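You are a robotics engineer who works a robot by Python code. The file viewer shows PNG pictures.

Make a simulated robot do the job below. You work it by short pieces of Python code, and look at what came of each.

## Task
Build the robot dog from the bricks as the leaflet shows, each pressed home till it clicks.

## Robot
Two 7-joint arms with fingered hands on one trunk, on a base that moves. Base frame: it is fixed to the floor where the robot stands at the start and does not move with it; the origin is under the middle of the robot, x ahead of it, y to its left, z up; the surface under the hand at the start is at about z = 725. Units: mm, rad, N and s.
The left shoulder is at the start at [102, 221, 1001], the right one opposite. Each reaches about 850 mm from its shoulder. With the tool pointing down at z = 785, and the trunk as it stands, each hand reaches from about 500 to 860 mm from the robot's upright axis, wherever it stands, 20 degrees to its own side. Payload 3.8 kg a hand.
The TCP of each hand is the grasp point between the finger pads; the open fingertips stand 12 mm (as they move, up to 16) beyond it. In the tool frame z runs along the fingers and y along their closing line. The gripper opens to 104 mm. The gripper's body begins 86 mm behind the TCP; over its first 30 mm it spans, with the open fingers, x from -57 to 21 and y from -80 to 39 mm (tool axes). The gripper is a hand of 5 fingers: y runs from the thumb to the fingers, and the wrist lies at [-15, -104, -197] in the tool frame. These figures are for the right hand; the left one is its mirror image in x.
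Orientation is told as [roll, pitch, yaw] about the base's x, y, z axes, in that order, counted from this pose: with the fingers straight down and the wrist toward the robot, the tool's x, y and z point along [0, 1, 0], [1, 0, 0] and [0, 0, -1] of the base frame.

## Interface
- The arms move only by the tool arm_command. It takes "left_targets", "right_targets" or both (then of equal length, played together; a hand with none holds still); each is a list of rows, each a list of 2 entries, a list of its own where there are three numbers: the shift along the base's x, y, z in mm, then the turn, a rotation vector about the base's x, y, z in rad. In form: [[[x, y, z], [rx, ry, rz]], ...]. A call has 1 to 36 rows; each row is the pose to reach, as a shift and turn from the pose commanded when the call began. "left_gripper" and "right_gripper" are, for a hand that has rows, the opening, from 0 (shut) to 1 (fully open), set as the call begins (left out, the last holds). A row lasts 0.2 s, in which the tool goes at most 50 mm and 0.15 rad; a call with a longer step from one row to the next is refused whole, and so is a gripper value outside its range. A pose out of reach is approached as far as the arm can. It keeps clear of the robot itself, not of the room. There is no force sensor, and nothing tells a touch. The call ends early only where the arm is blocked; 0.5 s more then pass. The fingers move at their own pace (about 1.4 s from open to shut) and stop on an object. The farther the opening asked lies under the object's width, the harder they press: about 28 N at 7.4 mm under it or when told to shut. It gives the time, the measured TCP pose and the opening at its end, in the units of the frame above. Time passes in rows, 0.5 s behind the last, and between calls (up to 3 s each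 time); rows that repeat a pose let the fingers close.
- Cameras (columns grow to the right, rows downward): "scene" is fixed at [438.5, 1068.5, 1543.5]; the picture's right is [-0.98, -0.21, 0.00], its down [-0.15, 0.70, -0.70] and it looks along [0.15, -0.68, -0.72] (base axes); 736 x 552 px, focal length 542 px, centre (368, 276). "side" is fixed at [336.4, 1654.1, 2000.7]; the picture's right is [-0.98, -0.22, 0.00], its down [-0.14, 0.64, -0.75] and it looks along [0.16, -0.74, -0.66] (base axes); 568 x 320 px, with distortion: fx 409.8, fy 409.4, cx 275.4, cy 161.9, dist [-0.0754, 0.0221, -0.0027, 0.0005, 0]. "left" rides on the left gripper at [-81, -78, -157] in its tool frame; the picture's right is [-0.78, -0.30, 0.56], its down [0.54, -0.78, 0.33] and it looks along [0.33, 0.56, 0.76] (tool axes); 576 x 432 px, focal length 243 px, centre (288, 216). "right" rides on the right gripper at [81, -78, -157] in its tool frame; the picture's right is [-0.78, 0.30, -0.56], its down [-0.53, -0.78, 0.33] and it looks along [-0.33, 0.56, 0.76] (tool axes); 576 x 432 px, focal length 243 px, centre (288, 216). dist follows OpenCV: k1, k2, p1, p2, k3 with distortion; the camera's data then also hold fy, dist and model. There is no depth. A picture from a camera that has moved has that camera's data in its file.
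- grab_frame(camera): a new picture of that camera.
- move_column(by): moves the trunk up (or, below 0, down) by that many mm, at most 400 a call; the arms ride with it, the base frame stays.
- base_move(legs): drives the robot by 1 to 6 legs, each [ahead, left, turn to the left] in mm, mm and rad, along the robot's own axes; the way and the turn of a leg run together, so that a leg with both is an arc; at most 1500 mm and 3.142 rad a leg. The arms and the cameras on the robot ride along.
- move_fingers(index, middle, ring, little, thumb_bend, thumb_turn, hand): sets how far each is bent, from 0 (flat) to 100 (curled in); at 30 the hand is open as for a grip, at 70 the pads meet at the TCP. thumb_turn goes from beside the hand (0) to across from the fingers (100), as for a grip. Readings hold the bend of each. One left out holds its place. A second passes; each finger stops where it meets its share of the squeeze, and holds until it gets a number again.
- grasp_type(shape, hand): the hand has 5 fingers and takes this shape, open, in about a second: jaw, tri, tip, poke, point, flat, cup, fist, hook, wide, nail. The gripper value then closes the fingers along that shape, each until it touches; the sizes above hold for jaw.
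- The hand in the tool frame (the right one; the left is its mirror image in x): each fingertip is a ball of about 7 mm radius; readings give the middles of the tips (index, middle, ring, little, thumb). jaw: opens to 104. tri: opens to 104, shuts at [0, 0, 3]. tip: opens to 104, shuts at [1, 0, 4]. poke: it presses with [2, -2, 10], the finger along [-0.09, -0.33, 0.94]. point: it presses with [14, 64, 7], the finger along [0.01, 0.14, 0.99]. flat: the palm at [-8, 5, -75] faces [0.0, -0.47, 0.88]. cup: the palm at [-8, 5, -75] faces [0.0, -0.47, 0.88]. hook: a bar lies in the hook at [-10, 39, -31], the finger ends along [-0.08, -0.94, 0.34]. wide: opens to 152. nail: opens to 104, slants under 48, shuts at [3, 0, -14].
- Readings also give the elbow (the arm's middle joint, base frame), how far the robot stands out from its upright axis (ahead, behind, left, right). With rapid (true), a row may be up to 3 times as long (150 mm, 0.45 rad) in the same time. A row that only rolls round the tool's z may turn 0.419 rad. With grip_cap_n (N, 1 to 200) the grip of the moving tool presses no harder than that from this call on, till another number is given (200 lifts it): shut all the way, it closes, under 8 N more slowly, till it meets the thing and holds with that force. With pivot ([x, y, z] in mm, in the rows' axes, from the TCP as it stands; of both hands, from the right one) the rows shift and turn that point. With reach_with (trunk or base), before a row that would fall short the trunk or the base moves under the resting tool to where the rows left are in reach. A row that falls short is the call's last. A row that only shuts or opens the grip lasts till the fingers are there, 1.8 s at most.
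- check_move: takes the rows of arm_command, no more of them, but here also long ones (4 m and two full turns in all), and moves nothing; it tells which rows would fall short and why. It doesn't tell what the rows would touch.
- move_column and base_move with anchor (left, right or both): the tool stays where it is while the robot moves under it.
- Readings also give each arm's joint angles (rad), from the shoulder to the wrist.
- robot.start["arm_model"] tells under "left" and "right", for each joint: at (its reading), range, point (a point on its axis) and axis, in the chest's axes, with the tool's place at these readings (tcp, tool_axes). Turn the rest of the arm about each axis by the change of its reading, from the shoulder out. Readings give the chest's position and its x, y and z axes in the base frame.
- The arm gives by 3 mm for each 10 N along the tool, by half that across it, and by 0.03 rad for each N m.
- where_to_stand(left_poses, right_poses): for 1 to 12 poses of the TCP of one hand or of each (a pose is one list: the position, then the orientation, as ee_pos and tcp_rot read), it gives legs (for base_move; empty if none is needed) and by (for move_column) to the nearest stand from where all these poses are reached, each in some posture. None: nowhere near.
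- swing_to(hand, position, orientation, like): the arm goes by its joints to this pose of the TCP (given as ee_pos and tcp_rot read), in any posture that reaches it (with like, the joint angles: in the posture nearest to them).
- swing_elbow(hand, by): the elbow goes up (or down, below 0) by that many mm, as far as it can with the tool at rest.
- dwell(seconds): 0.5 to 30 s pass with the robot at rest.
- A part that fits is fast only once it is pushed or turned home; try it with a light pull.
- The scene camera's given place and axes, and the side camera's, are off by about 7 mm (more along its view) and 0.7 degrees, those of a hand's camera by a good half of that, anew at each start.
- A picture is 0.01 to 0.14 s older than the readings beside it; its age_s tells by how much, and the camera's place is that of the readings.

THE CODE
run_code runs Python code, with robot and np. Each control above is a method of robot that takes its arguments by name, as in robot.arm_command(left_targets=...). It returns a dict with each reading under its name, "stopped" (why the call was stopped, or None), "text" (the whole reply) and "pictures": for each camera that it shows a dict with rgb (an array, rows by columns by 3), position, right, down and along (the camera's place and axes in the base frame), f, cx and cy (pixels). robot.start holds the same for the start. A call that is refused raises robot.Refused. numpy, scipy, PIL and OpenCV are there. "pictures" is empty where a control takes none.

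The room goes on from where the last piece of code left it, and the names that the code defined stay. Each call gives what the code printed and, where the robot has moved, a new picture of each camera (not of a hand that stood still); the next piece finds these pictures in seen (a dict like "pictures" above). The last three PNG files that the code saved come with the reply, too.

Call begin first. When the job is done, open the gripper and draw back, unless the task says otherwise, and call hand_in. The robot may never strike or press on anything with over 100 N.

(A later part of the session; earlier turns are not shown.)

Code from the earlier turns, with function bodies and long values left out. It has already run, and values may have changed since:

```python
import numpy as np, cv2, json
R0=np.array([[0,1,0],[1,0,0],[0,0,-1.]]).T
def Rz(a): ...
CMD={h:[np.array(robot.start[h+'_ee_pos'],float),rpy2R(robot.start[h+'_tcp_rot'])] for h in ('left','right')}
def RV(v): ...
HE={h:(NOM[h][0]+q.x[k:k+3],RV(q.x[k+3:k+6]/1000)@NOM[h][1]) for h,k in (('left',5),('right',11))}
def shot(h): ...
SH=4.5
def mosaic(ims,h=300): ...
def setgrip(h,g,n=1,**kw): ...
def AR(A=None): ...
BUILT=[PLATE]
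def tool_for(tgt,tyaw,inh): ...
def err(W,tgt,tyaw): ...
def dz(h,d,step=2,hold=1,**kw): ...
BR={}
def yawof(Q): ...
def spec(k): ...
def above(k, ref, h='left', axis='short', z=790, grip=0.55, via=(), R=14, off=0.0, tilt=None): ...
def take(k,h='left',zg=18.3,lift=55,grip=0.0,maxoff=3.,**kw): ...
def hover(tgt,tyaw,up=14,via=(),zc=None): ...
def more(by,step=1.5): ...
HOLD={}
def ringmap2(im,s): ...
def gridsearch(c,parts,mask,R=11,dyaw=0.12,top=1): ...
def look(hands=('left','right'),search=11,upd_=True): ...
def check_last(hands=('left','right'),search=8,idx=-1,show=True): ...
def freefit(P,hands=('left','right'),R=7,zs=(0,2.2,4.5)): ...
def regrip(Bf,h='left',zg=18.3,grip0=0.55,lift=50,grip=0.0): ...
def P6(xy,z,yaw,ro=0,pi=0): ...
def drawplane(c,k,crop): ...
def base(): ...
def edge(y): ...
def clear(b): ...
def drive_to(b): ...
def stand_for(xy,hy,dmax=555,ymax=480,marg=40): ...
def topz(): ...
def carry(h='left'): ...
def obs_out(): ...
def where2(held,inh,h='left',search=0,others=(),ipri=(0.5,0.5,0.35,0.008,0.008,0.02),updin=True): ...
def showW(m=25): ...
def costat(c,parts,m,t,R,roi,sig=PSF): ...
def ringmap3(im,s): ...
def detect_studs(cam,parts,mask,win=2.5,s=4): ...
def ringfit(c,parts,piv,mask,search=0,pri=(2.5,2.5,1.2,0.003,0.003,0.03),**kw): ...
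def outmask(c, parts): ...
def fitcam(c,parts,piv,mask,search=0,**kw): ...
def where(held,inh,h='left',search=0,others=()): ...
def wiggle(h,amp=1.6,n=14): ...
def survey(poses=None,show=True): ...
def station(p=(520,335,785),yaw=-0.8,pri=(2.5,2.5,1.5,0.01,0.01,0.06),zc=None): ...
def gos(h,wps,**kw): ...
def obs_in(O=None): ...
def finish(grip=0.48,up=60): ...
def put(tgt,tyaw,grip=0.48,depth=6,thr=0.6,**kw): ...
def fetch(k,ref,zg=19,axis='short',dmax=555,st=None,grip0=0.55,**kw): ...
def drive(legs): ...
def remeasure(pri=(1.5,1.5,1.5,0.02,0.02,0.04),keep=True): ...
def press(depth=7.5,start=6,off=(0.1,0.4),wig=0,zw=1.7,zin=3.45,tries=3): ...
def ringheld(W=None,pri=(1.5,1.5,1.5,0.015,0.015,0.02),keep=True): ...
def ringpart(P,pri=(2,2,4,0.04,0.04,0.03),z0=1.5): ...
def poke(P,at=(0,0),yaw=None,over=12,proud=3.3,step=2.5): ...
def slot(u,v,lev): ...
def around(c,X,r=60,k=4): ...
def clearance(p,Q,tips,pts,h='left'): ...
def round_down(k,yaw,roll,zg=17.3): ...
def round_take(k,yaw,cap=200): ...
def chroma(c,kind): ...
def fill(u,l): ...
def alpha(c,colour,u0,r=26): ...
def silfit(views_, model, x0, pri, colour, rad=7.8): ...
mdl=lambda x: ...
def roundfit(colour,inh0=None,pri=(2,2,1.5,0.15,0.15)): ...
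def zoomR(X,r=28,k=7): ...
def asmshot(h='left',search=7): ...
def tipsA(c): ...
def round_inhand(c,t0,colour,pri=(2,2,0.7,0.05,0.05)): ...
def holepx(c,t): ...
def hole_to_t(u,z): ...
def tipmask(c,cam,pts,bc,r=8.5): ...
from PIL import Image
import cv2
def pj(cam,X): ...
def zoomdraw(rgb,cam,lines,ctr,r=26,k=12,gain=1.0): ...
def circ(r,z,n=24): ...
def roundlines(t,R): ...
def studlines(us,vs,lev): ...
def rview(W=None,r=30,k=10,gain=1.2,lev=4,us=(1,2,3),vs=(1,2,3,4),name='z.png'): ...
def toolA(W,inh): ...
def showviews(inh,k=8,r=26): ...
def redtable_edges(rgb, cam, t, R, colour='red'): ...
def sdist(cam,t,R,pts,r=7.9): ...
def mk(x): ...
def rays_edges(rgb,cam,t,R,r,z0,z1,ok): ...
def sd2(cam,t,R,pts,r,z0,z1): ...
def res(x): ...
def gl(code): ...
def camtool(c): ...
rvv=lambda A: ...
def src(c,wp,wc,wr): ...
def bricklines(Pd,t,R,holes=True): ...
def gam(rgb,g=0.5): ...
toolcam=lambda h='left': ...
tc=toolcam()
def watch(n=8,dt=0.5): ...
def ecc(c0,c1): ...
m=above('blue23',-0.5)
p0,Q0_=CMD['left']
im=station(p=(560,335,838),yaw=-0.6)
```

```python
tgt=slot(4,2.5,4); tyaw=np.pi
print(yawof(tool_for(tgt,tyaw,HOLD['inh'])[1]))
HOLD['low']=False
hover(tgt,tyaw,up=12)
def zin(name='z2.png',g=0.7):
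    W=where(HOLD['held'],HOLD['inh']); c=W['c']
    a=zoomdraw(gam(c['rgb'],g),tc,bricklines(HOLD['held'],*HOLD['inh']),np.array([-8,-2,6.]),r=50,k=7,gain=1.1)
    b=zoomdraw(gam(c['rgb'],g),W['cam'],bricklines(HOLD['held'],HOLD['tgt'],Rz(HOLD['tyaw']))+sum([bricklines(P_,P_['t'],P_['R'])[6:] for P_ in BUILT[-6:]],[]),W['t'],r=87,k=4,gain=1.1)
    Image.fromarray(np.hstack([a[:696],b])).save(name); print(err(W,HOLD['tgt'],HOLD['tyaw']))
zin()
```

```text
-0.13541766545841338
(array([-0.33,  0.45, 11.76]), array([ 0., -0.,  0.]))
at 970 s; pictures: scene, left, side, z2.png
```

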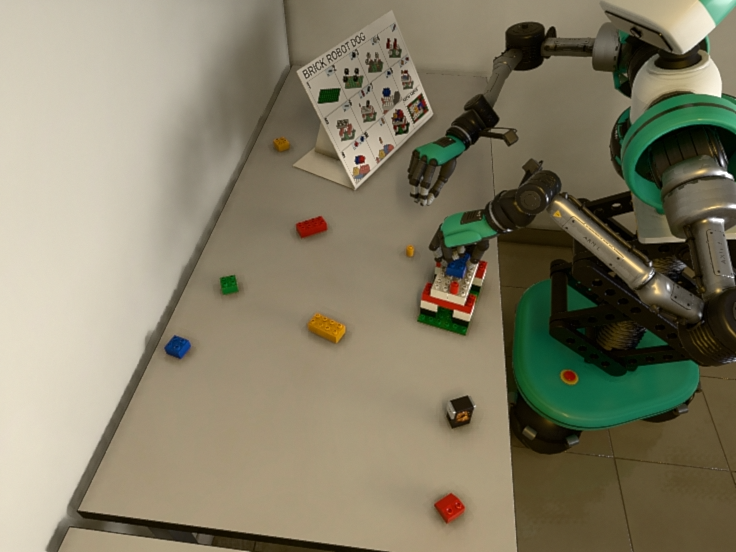

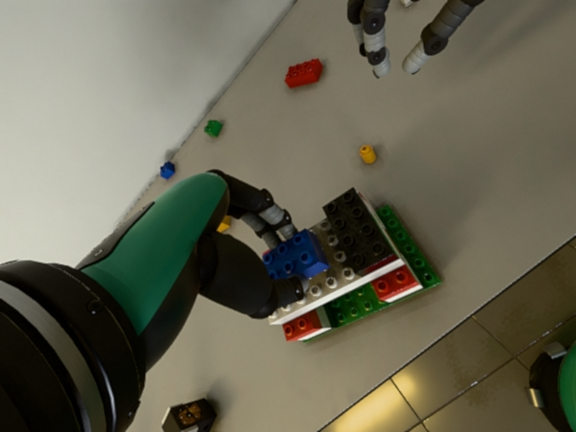

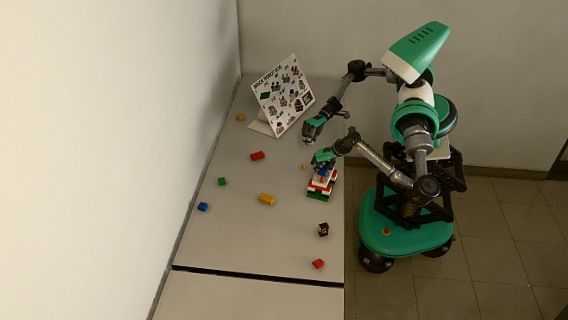

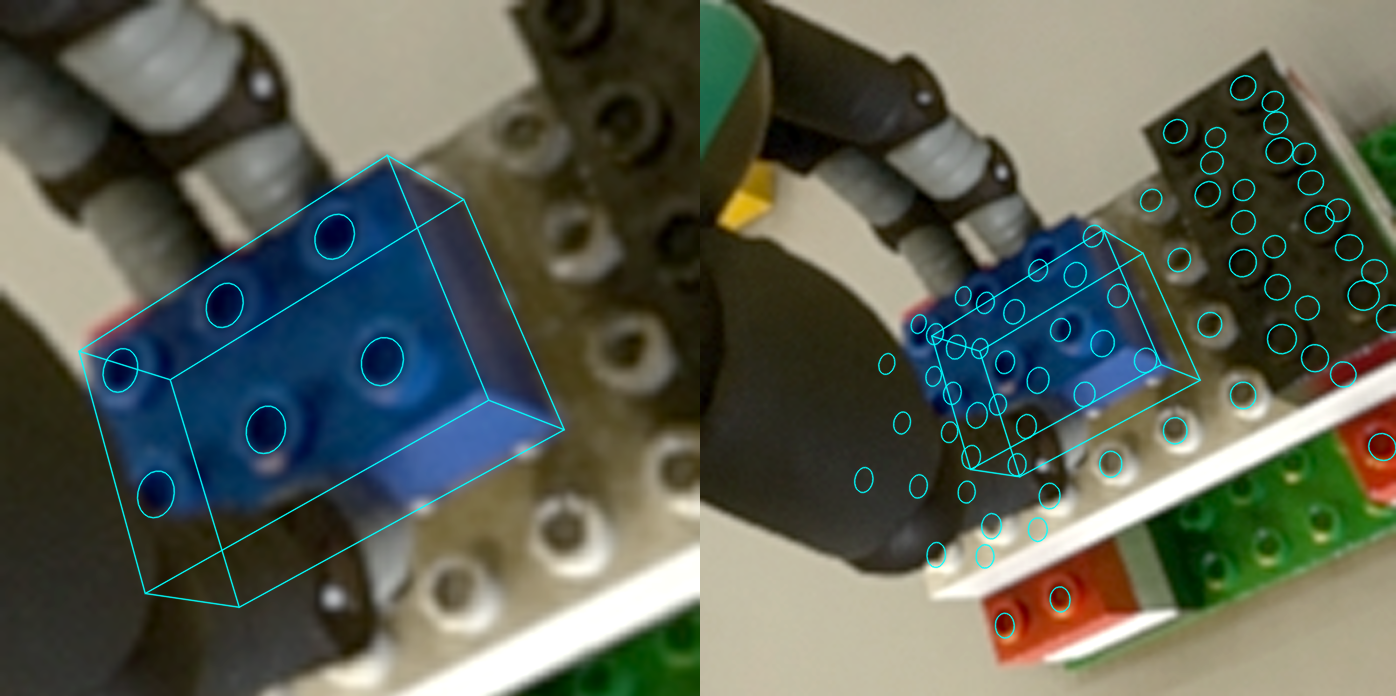

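```python
d=press(depth=0)
if d[2]<3.0:
    r=setgrip('left',0.0,2,grip_cap_n=26); print(r['left_width'],r['left_fingertips'])
    d=more(10.5)
zin()
```

```text
servo (-0.6 0.2 0.2|1 -2 -1) (-0.4 -0.6 -0.3|2 -3 0) (0.5 0.0 0.2|1 -2 0) (0.4 -0.0 0.2|1 -2 0)
cmd:actual 4.0:3.3 1.7:2.6 | last [0.47 0.59 2.59] [ 4. -2.  1.]
cmd:actual 0.0:2.0 | last [0.55 0.86 1.97] [ 6. -2.  1.]
23.2 [[-8.5, 17.6, 4.2], [9.4, 17.6, 2.7], [24.2, -4.2, -65.7], [37.0, -6.7, -70.0], [-1.3, -21.7, 2.4]]
cmd:actual -1.5:1.9 -3.0:1.4 -4.5:1.3 -6.0:1.0 -7.5:0.8 -9.0:0.6 -10.5:0.6 | last [0.76 0.99 0.6 ] [13.  3.  2.]
(array([0.76, 1.01, 0.57]), array([0.01, 0.  , 0.  ]))
at 979 s; pictures: scene, left, side, z2.png
```

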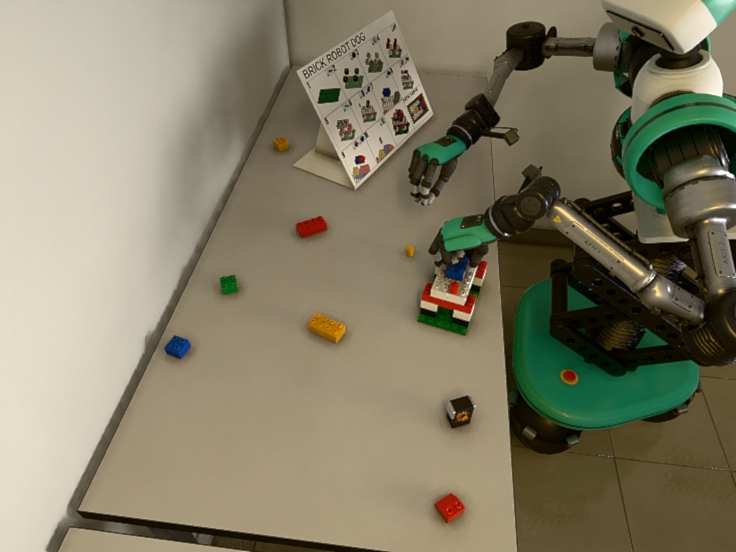

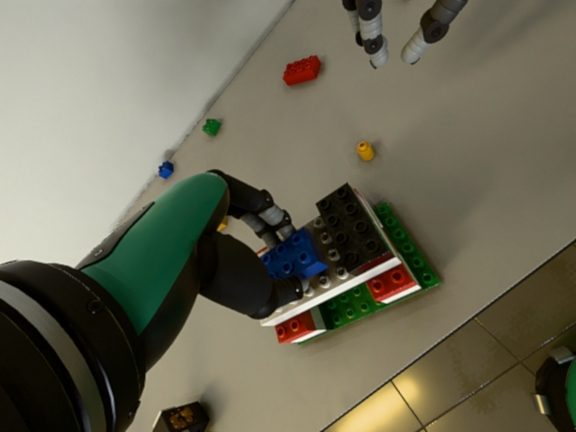

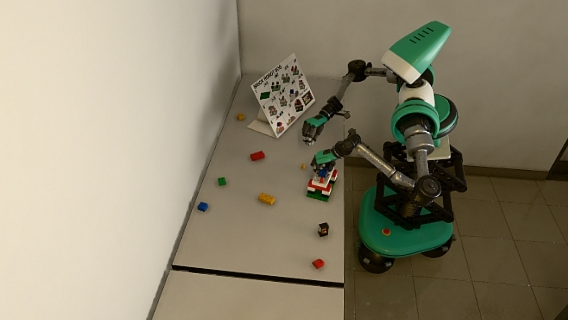

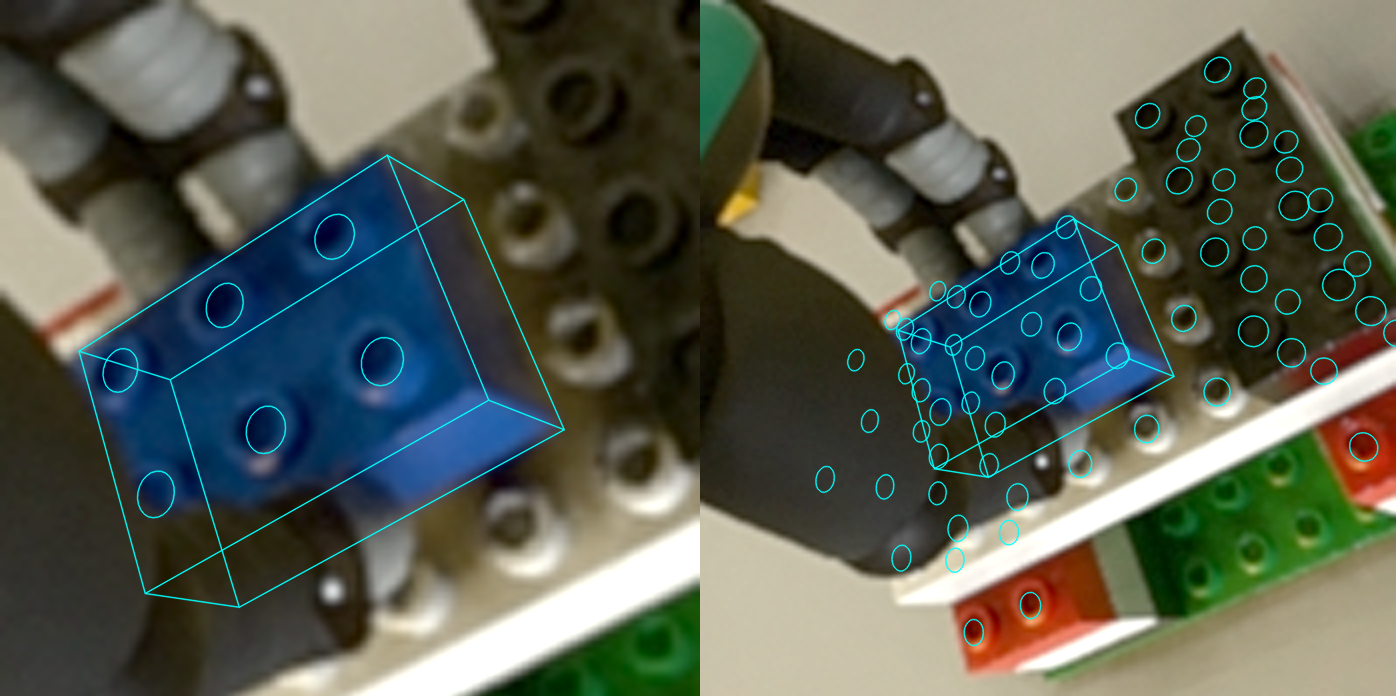

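```python
keep_=HOLD['inh']
o_=ringheld(keep=False)
print(o_ if not isinstance(o_,np.ndarray) else o_.shape)
im=remeasure(keep=False)
Image.fromarray(im).save('z.png')
HOLD['inh']=keep_
```

```text
rings n 4 dx [0.33 0.35 0.72] [10. -3.  5.] rms 0.19 inh [ 0.83 -1.52 18.16]
(array([ 0.83, -1.52, 18.16]), array([[ 1.  ,  0.01, -0.01],
       [ 0.01, -1.  ,  0.  ],
       [-0.01, -0.  , -1.  ]]))
brick-target [ 1.22 -0.38  2.71] rot mrad [-2. 11. 24.] sd [0.12 0.07 0.08] dx [ 0.57 -1.16  2.18] e [8.6, 8.1, 0.2, 5.1] asm [[0.0, -0.0, -3.1, 0], [1.9, 0.5, -0.7, 0]]
inh [ 0.46 -1.04 18.88] -> [ 0.01 -2.39 16.69]
at 979 s; pictures: z.png
```

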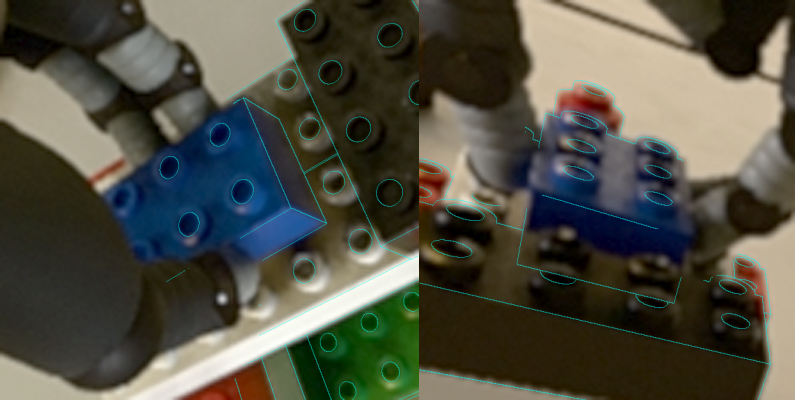

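```python
d=more(4.5)
zin()
```

```text
cmd:actual -12.0:-0.2 -13.5:-0.5 -15.0:-1.3 | last [ 0.8   1.34 -1.26] [18.  5.  2.]
(array([ 0.8 ,  1.32, -1.25]), array([0.02, 0.  , 0.  ]))
at 981 s; pictures: scene, side, z2.png
```

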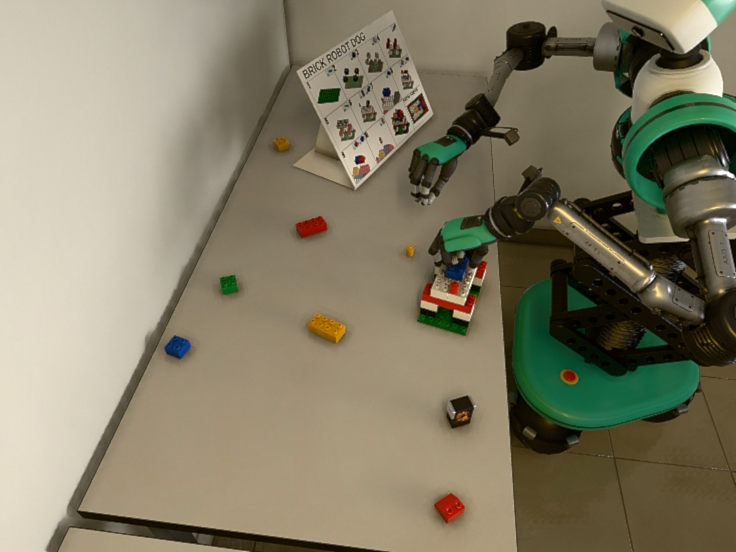

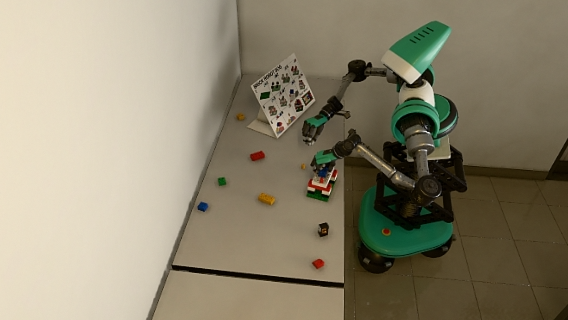

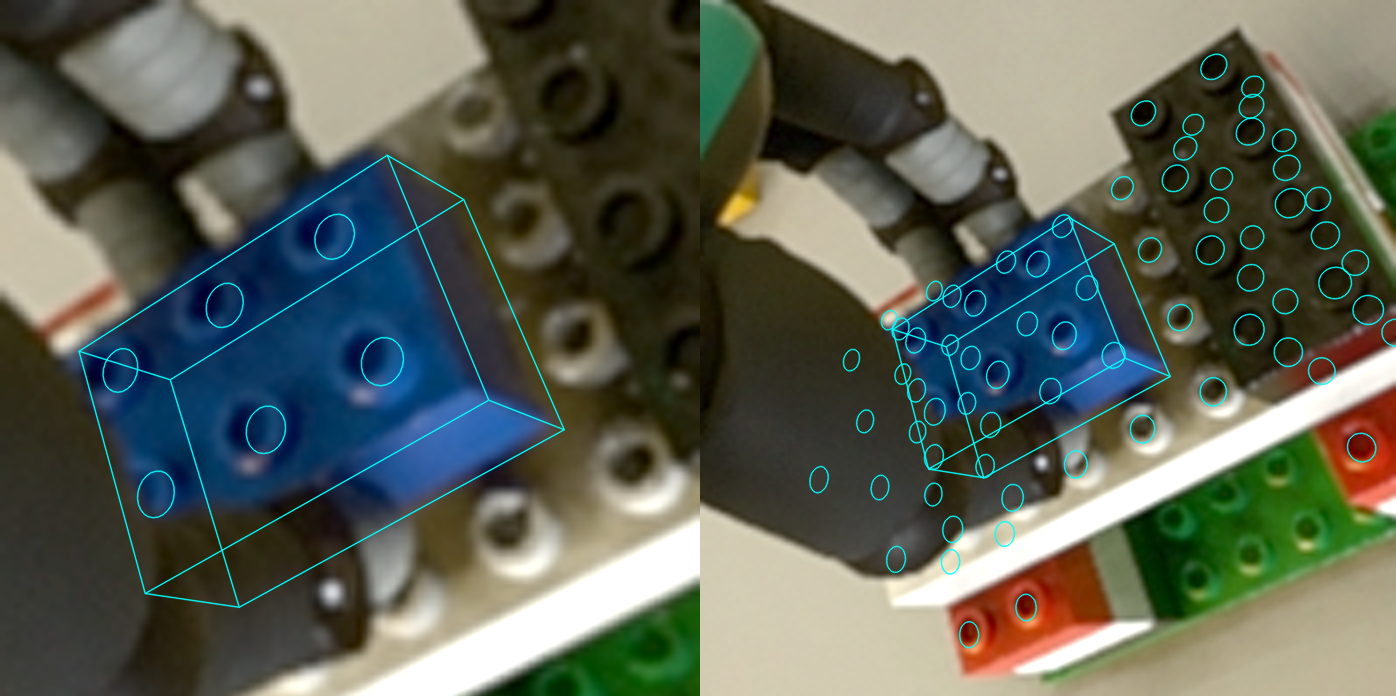

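```python
im=finish(0.46,50)
Image.fromarray(im).save('z.png')
```

```text
placed: off [ 1.92 -0.51  3.56] rot [-9. -4. 20.] sd [0.07 0.08 0.06] e [0.2, 5.6] ASM [423.69 334.7 ] -1.719 [[0.0, 0.0, 1.3], [0.8, 0.4, -1.7]]
at 986 s; pictures: scene, left, side, z.png
```

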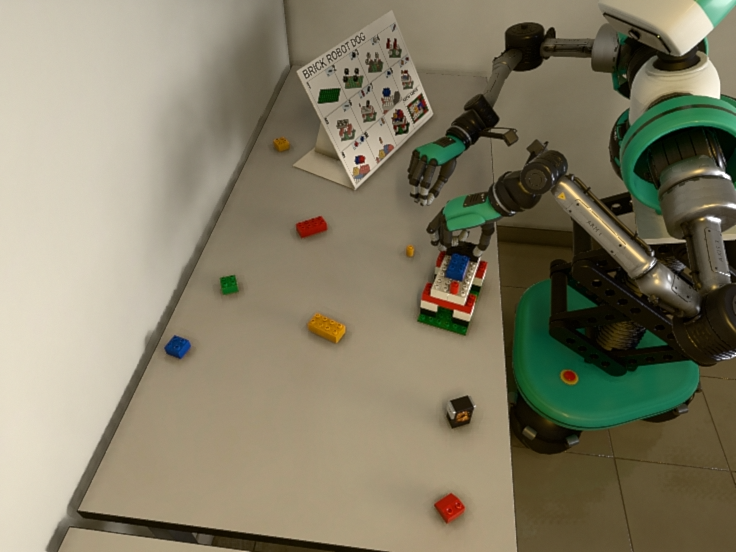

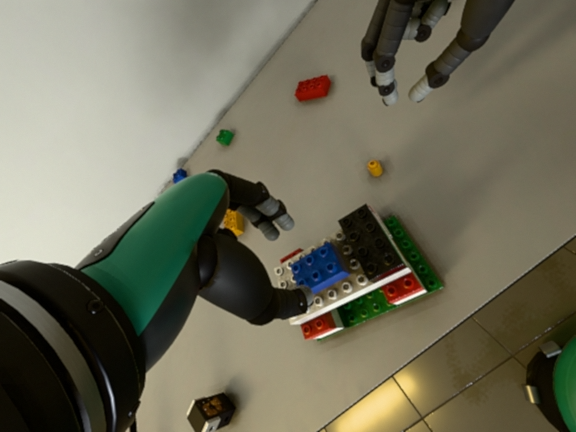

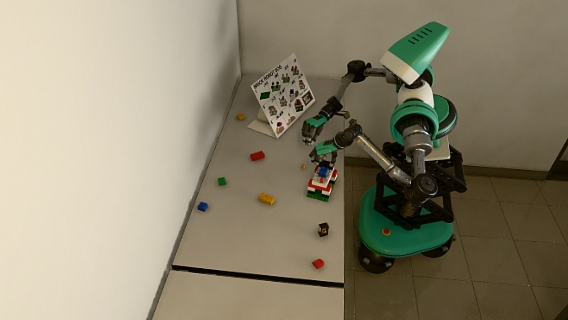

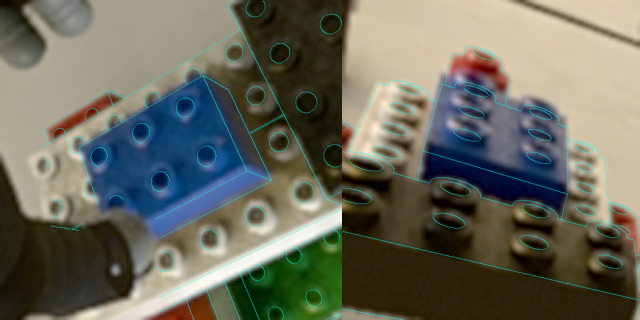

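```python
print(SH)
Pb=BUILT.pop(); assert Pb['name']=='blue23'
inhN=(np.array([0.0,-1.0,19.0]),np.array(HOLD['held']['FL'],float))
pt,Qt=tool_for(tgt+[1.9,-0.5,3.85],tyaw+0.02,inhN)
gos('left',[(pt+[0,0,25],Qt)],step=12,hold=1,grip=0.5)
gos('left',[(pt,Qt)],step=6,hold=2)
HOLD['inh']=inhN
zin()
```

```text
4.5
(array([ 2.85, -1.49,  2.76]), array([ 0.  , -0.  ,  0.02]))
at 989 s; pictures: scene, left, side, z2.png
```

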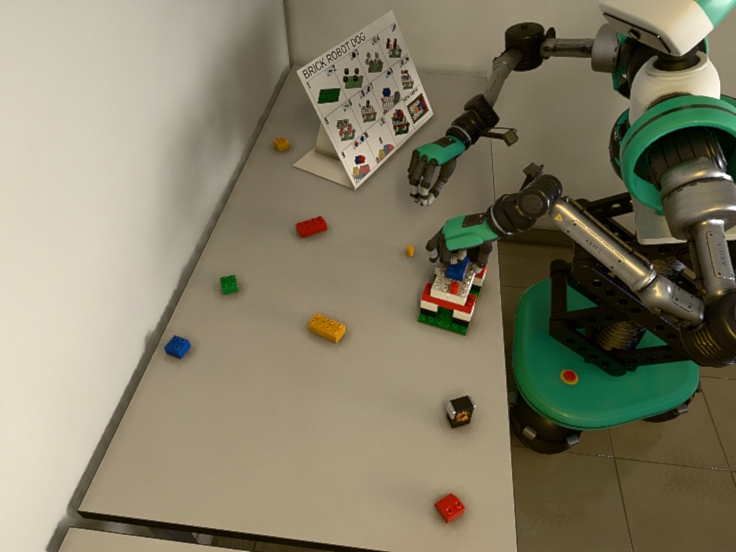

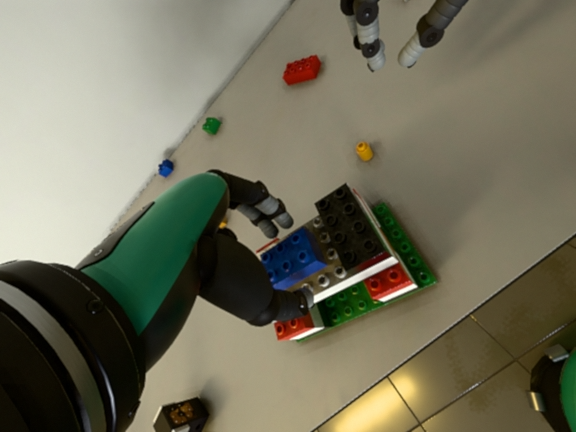

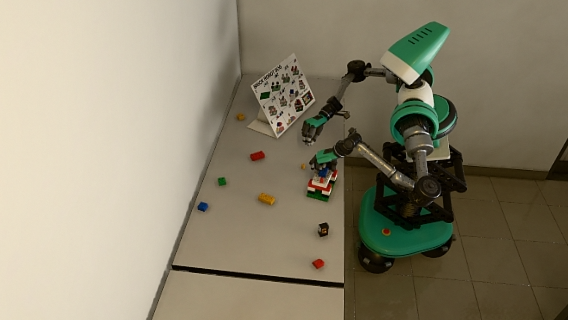

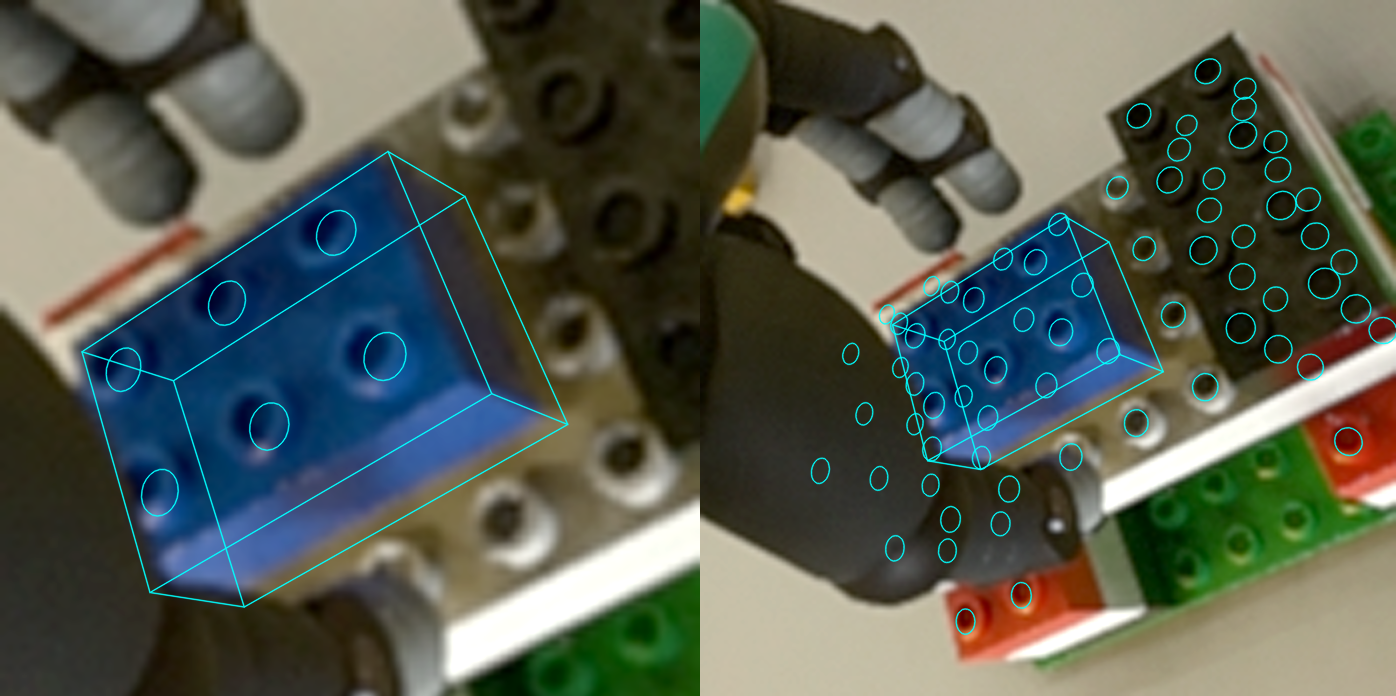

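```python
p0,Q0_=CMD['left']
gos('left',[(p0+AR()@[-0.9,1.0,0.9],Q0_)],hold=1)
r=setgrip('left',0.0,5,grip_cap_n=14); print(r['left_width'],r['left_fingertips'])
ZON=3.85
def rayshift(dzz):
    # slide the in-hand estimate along the hand camera's ray so that the brick is dzz higher
    t,Rr=HOLD['inh']; top=t+Rr@[0,0,HOLD['held']['h']+4]; ray=top-HE['left'][0]
    HOLD['inh']=(t-ray*dzz/ray[2],Rr)
def readz():
    W=where(HOLD['held'],HOLD['inh']); return err(W,HOLD['tgt'],HOLD['tyaw'])
print(readz())
for i in range(2):
    ringheld(pri=(1.5,1.5,0.02,0.012,0.012,0.04)); print(readz())
for i in range(2):
    dz('left',-1.0); print(readz())
ringheld(pri=(1.5,1.5,0.02,0.012,0.012,0.04)); print(readz())
zin()
```

```text
26.6 [[-9.0, 19.0, 3.6], [8.9, 20.1, 4.0], [25.4, -7.0, -63.7], [35.5, -6.0, -68.8], [0.3, -22.0, 2.8]]
(array([1.99, 0.09, 3.75]), array([ 0.  , -0.  ,  0.02]))
 rings n 4 dx [0.64 0.48 0.  ] [  6.  -3. -18.] rms 0.15 inh [ 0.68 -1.55 19.  ]
(array([ 1.32, -0.48,  3.76]), array([-0.  , -0.  ,  0.01]))
 rings n 4 dx [0.07 0.03 0.  ] [ 5. -3.  0.] rms 0.13 inh [ 0.79 -1.64 19.  ]
(array([ 1.21, -0.57,  3.78]), array([-0.01,  0.  ,  0.01]))
(array([ 1.46, -0.79,  3.21]), array([-0.01,  0.  ,  0.  ]))
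(array([ 1.27, -0.73,  3.  ]), array([-0.01,  0.  ,  0.  ]))
 rings n 4 dx [-0.02  0.   -0.  ] [ 4. -2.  2.] rms 0.10 inh [ 0.79 -1.7  19.  ]
(array([ 1.28, -0.77,  3.06]), array([-0.01,  0.01,  0.  ]))
(array([ 1.27, -0.76,  3.02]), array([-0.01,  0.01,  0.  ]))
at 994 s; pictures: scene, left, side, z2.png
```

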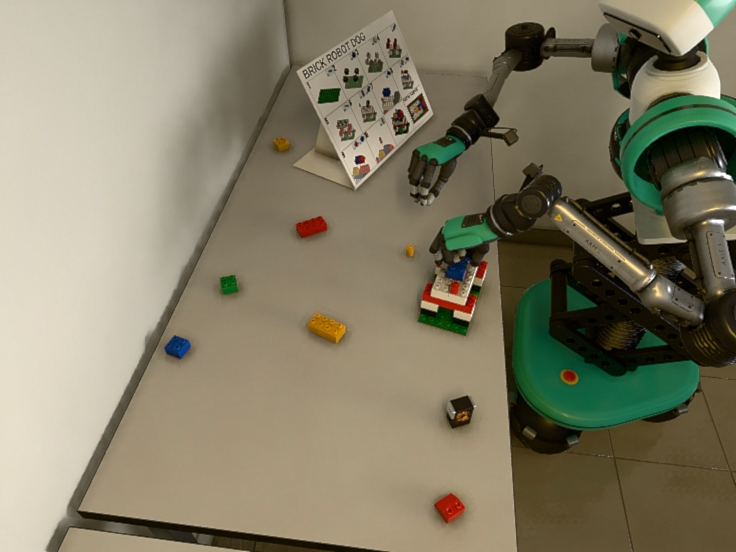

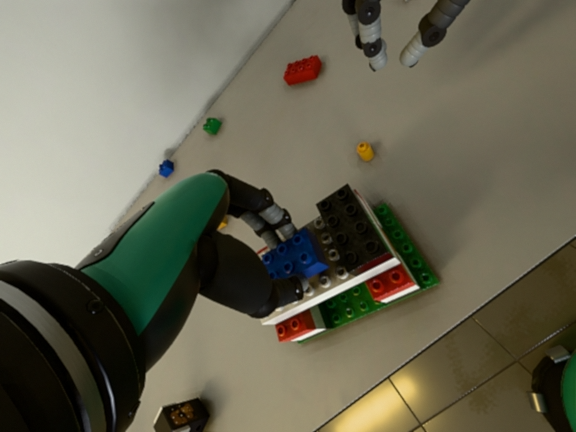

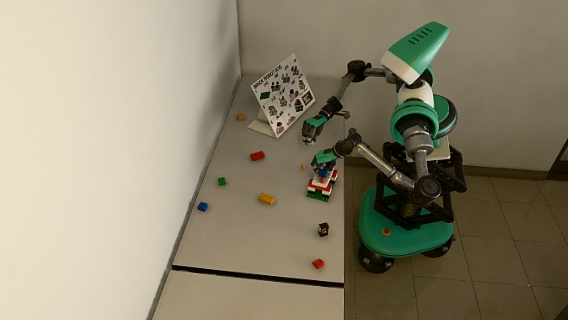

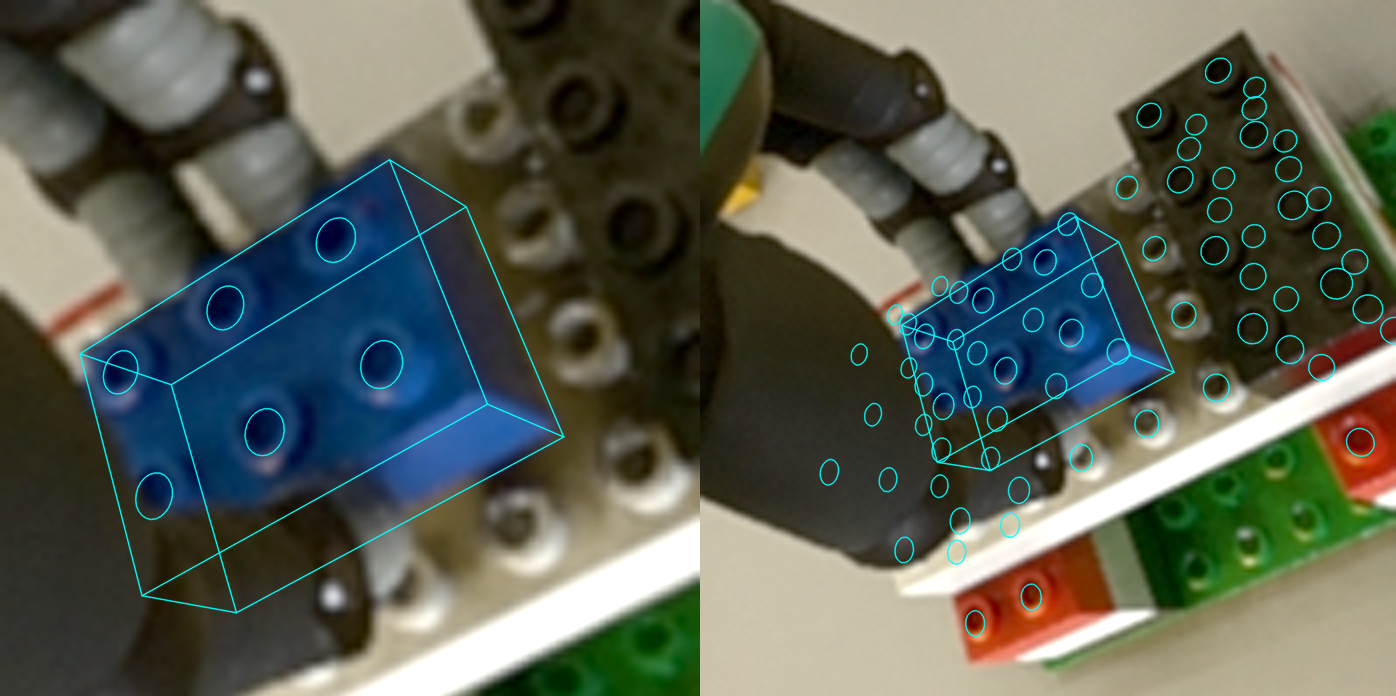

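```python
def flatcal():
    # the brick lies flat on the studs: fix its height and tilt in the hand, then refit the rest from its stud holes
    W=where(HOLD['held'],HOLD['inh']); d,rv=err(W,HOLD['tgt'],HOLD['tyaw'])
    rayshift(ZON-d[2])
    TRa=W['R']@HOLD['inh'][1].T
    HOLD['inh']=(HOLD['inh'][0],TRa.T@RV([-rv[0],-rv[1],0])@W['R'])
    ringheld(pri=(1.5,1.5,0.02,0.001,0.001,0.04)); d,rv=readz(); print('flatcal',d,(rv*1000).round(),HOLD['inh'][0]); return d
flatcal()
dz('left',6.5,step=3); HOLD['low']=False
print(readz())
d=press(depth=0)
zin()
```

```text
rings n 4 dx [ 0.01 -0.01 -0.  ] [ 0. -0. -0.] rms 0.11 inh [ 0.34 -2.13 18.14]
flatcal [ 1.73 -1.21  3.85] [0. 0. 3.] [ 0.34 -2.13 18.14]
(array([ 1.18, -1.58,  8.37]), array([-0.,  0.,  0.]))
 servo (0.2 -0.2 0.4|-1 -1 3) (0.1 -0.2 0.5|-1 0 3)
cmd:actual 4.1:4.2 1.7:3.1 | last [ 0.4  -0.52  3.12] [ 0. -0.  4.]
cmd:actual 0.0:2.7 | last [ 0.4  -0.38  2.75] [ 1. -0.  4.]
(array([ 0.42, -0.4 ,  2.77]), array([0., 0., 0.]))
at 999 s; pictures: scene, side, z2.png
```

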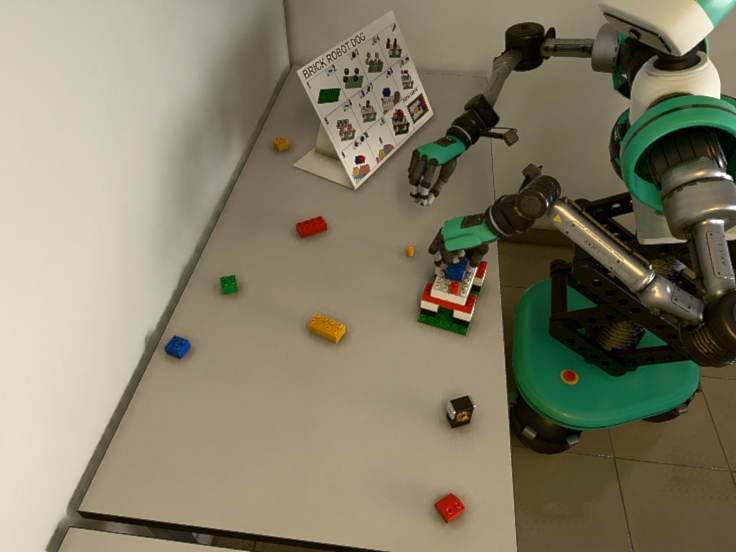

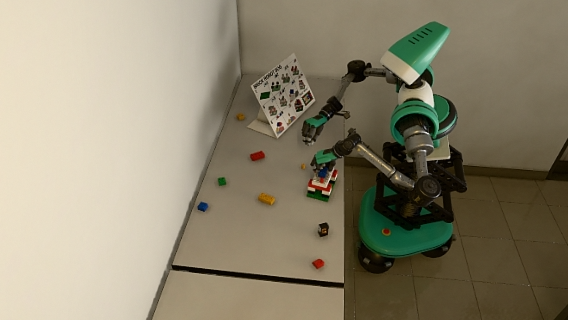

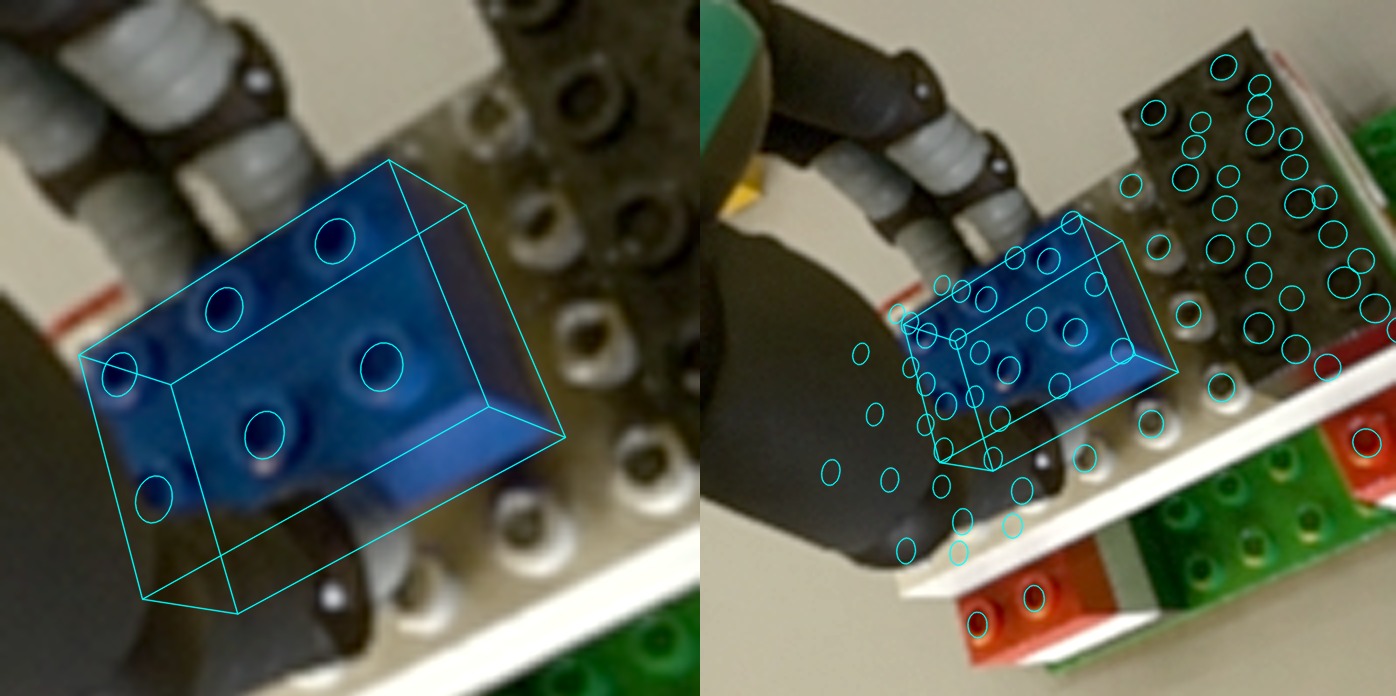

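```python
r=setgrip('left',0.0,2,grip_cap_n=26)
d=more(10.5)
zin()
```

```text
cmd:actual -1.5:2.4 -3.0:2.0 -4.5:1.8 -6.0:1.4 -7.5:1.0 -9.0:-1.7 -10.5:-1.9 | last [ 0.31  0.2  -1.86] [6. 2. 1.]
(array([ 0.31,  0.2 , -1.88]), array([0.01, 0.  , 0.  ]))
at 1004 s; pictures: scene, left, side, z2.png
```

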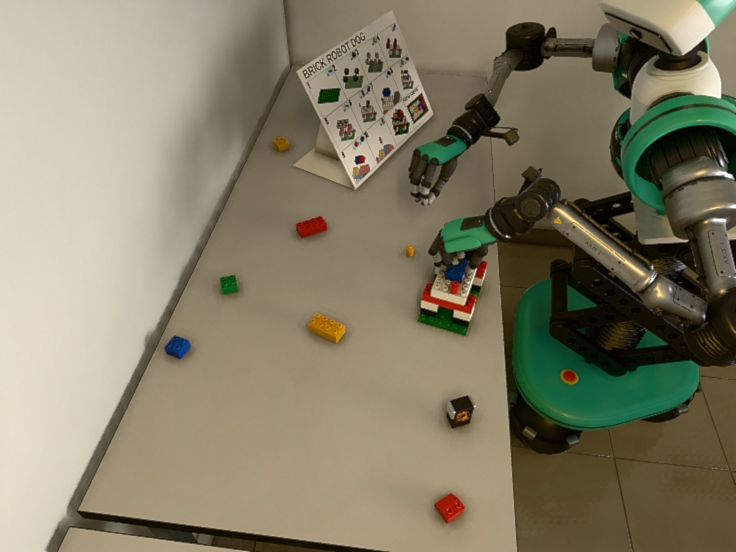

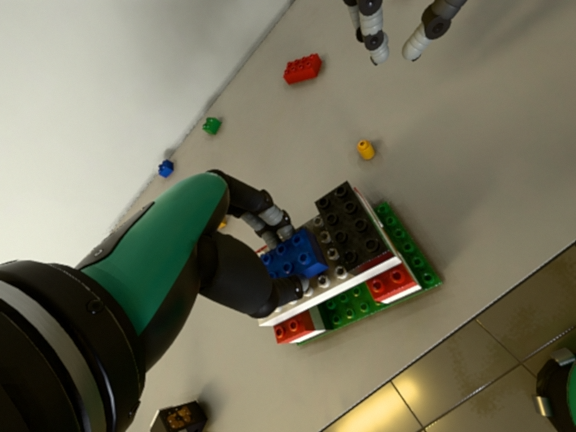

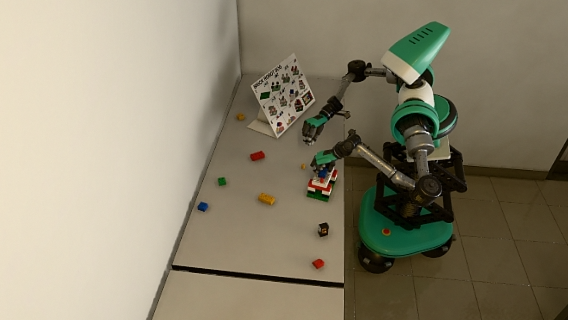

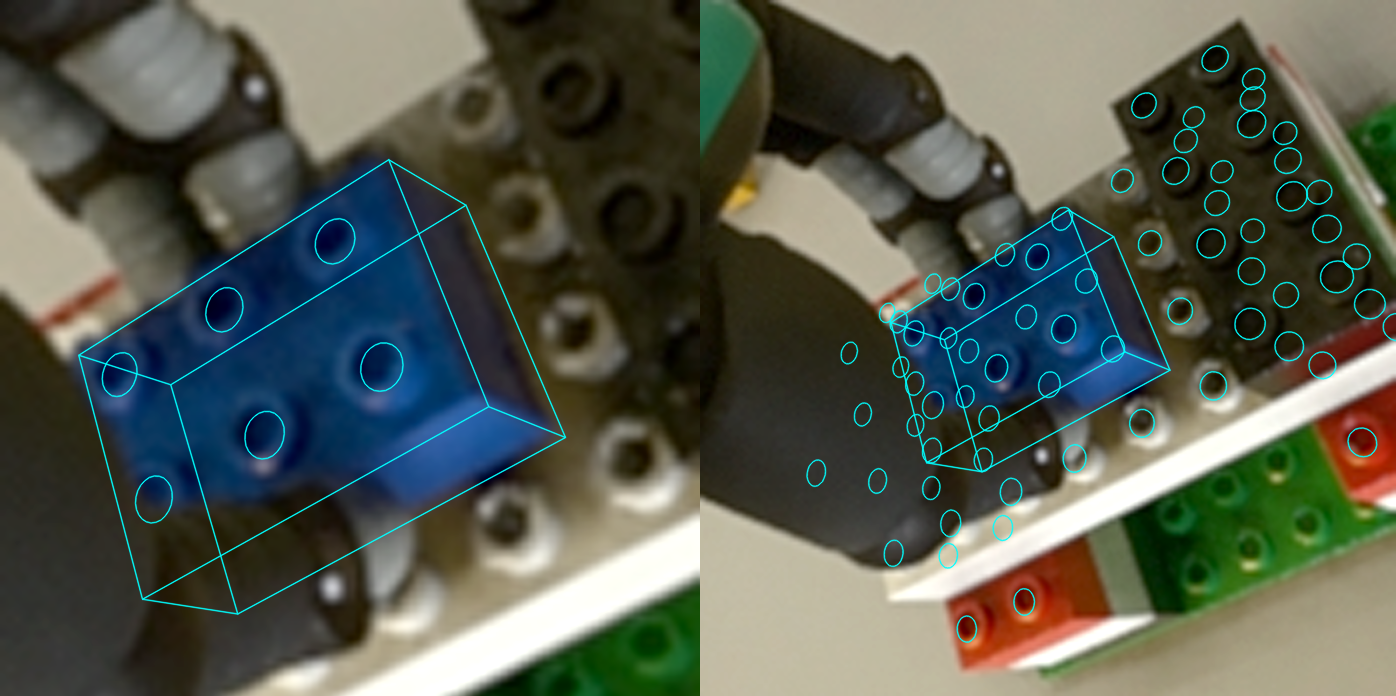

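```python
im=finish(0.46,60)
Image.fromarray(im).save('z.png')
print(BR['red24'].get('xy'),BR['red24'].get('yaw'), stand_for(BR['red24']['xy'],0.70-np.pi/2))
```

```text
placed: off [1.22 0.06 0.06] rot [ -5. -16.   3.] sd [0.07 0.08 0.06] e [0.2, 4.8] ASM [424.16 334.51] -1.715 [[0.0, 0.0, 0.6], [-0.2, 1.1, -1.5]]
[755.83 198.56] 0.7035711544983806 (np.float64(145.0), array([ 0.  , 20.  , -0.25]), np.float64(554.3014034496259))
at 1008 s; pictures: scene, left, side, z.png
```

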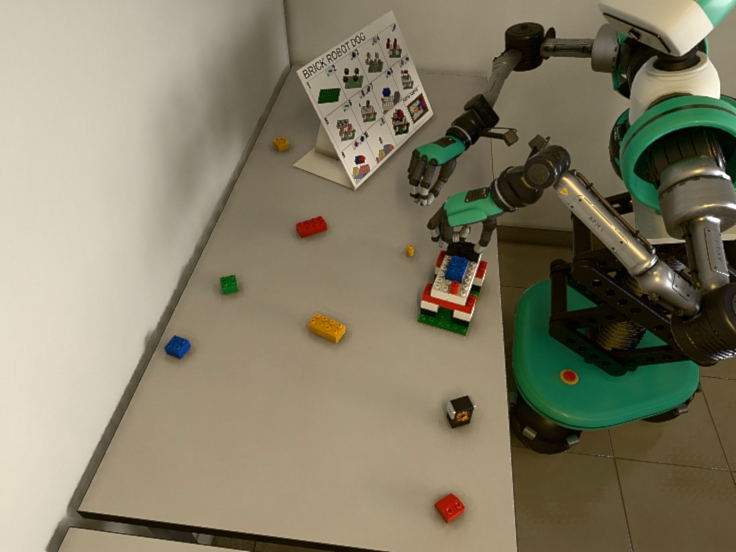

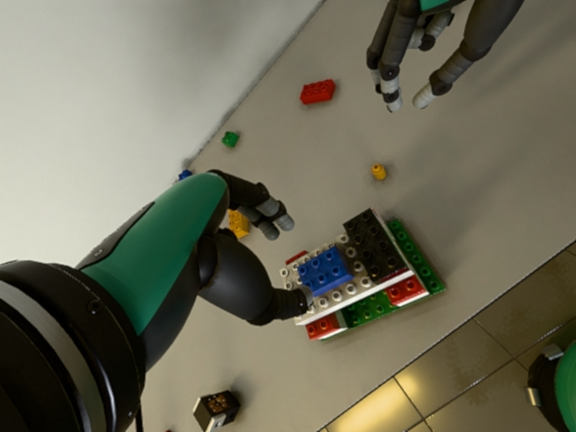

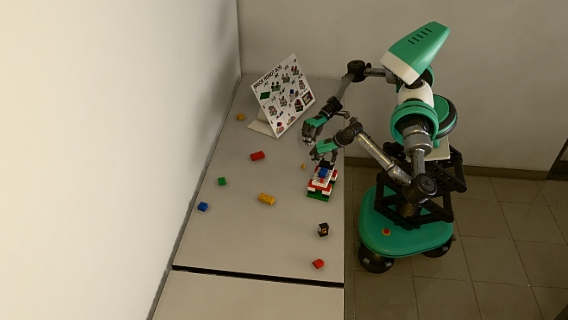

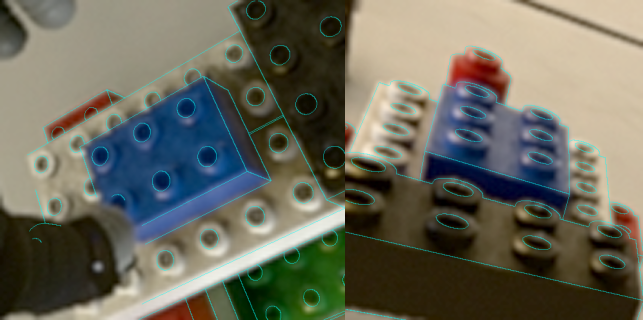

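```python
obs_out(); carry(); drive_to((0,20,-0.25))
m=above('red24',-0.87)
Image.fromarray(mosaic([m],500)).save('z.png')
cY1=shot('left')
Image.fromarray(cv2.resize(cY1['rgb'],None,fx=2,fy=2,interpolation=cv2.INTER_CUBIC)).save('l.png')
```

```text
base [-11.6   20.    -0.26] clear 122 None
base [-3.8  21.6  -0.25] clear 115 None
red24 seen [758.65 197.34   0.7 ] moved [ 2.83 -1.22] [4.2]
red24 seen [758.81 196.92   0.7 ] moved [ 0.16 -0.42] [3.9]
at 1019 s; pictures: scene, right, left, side, z.png, l.png
```

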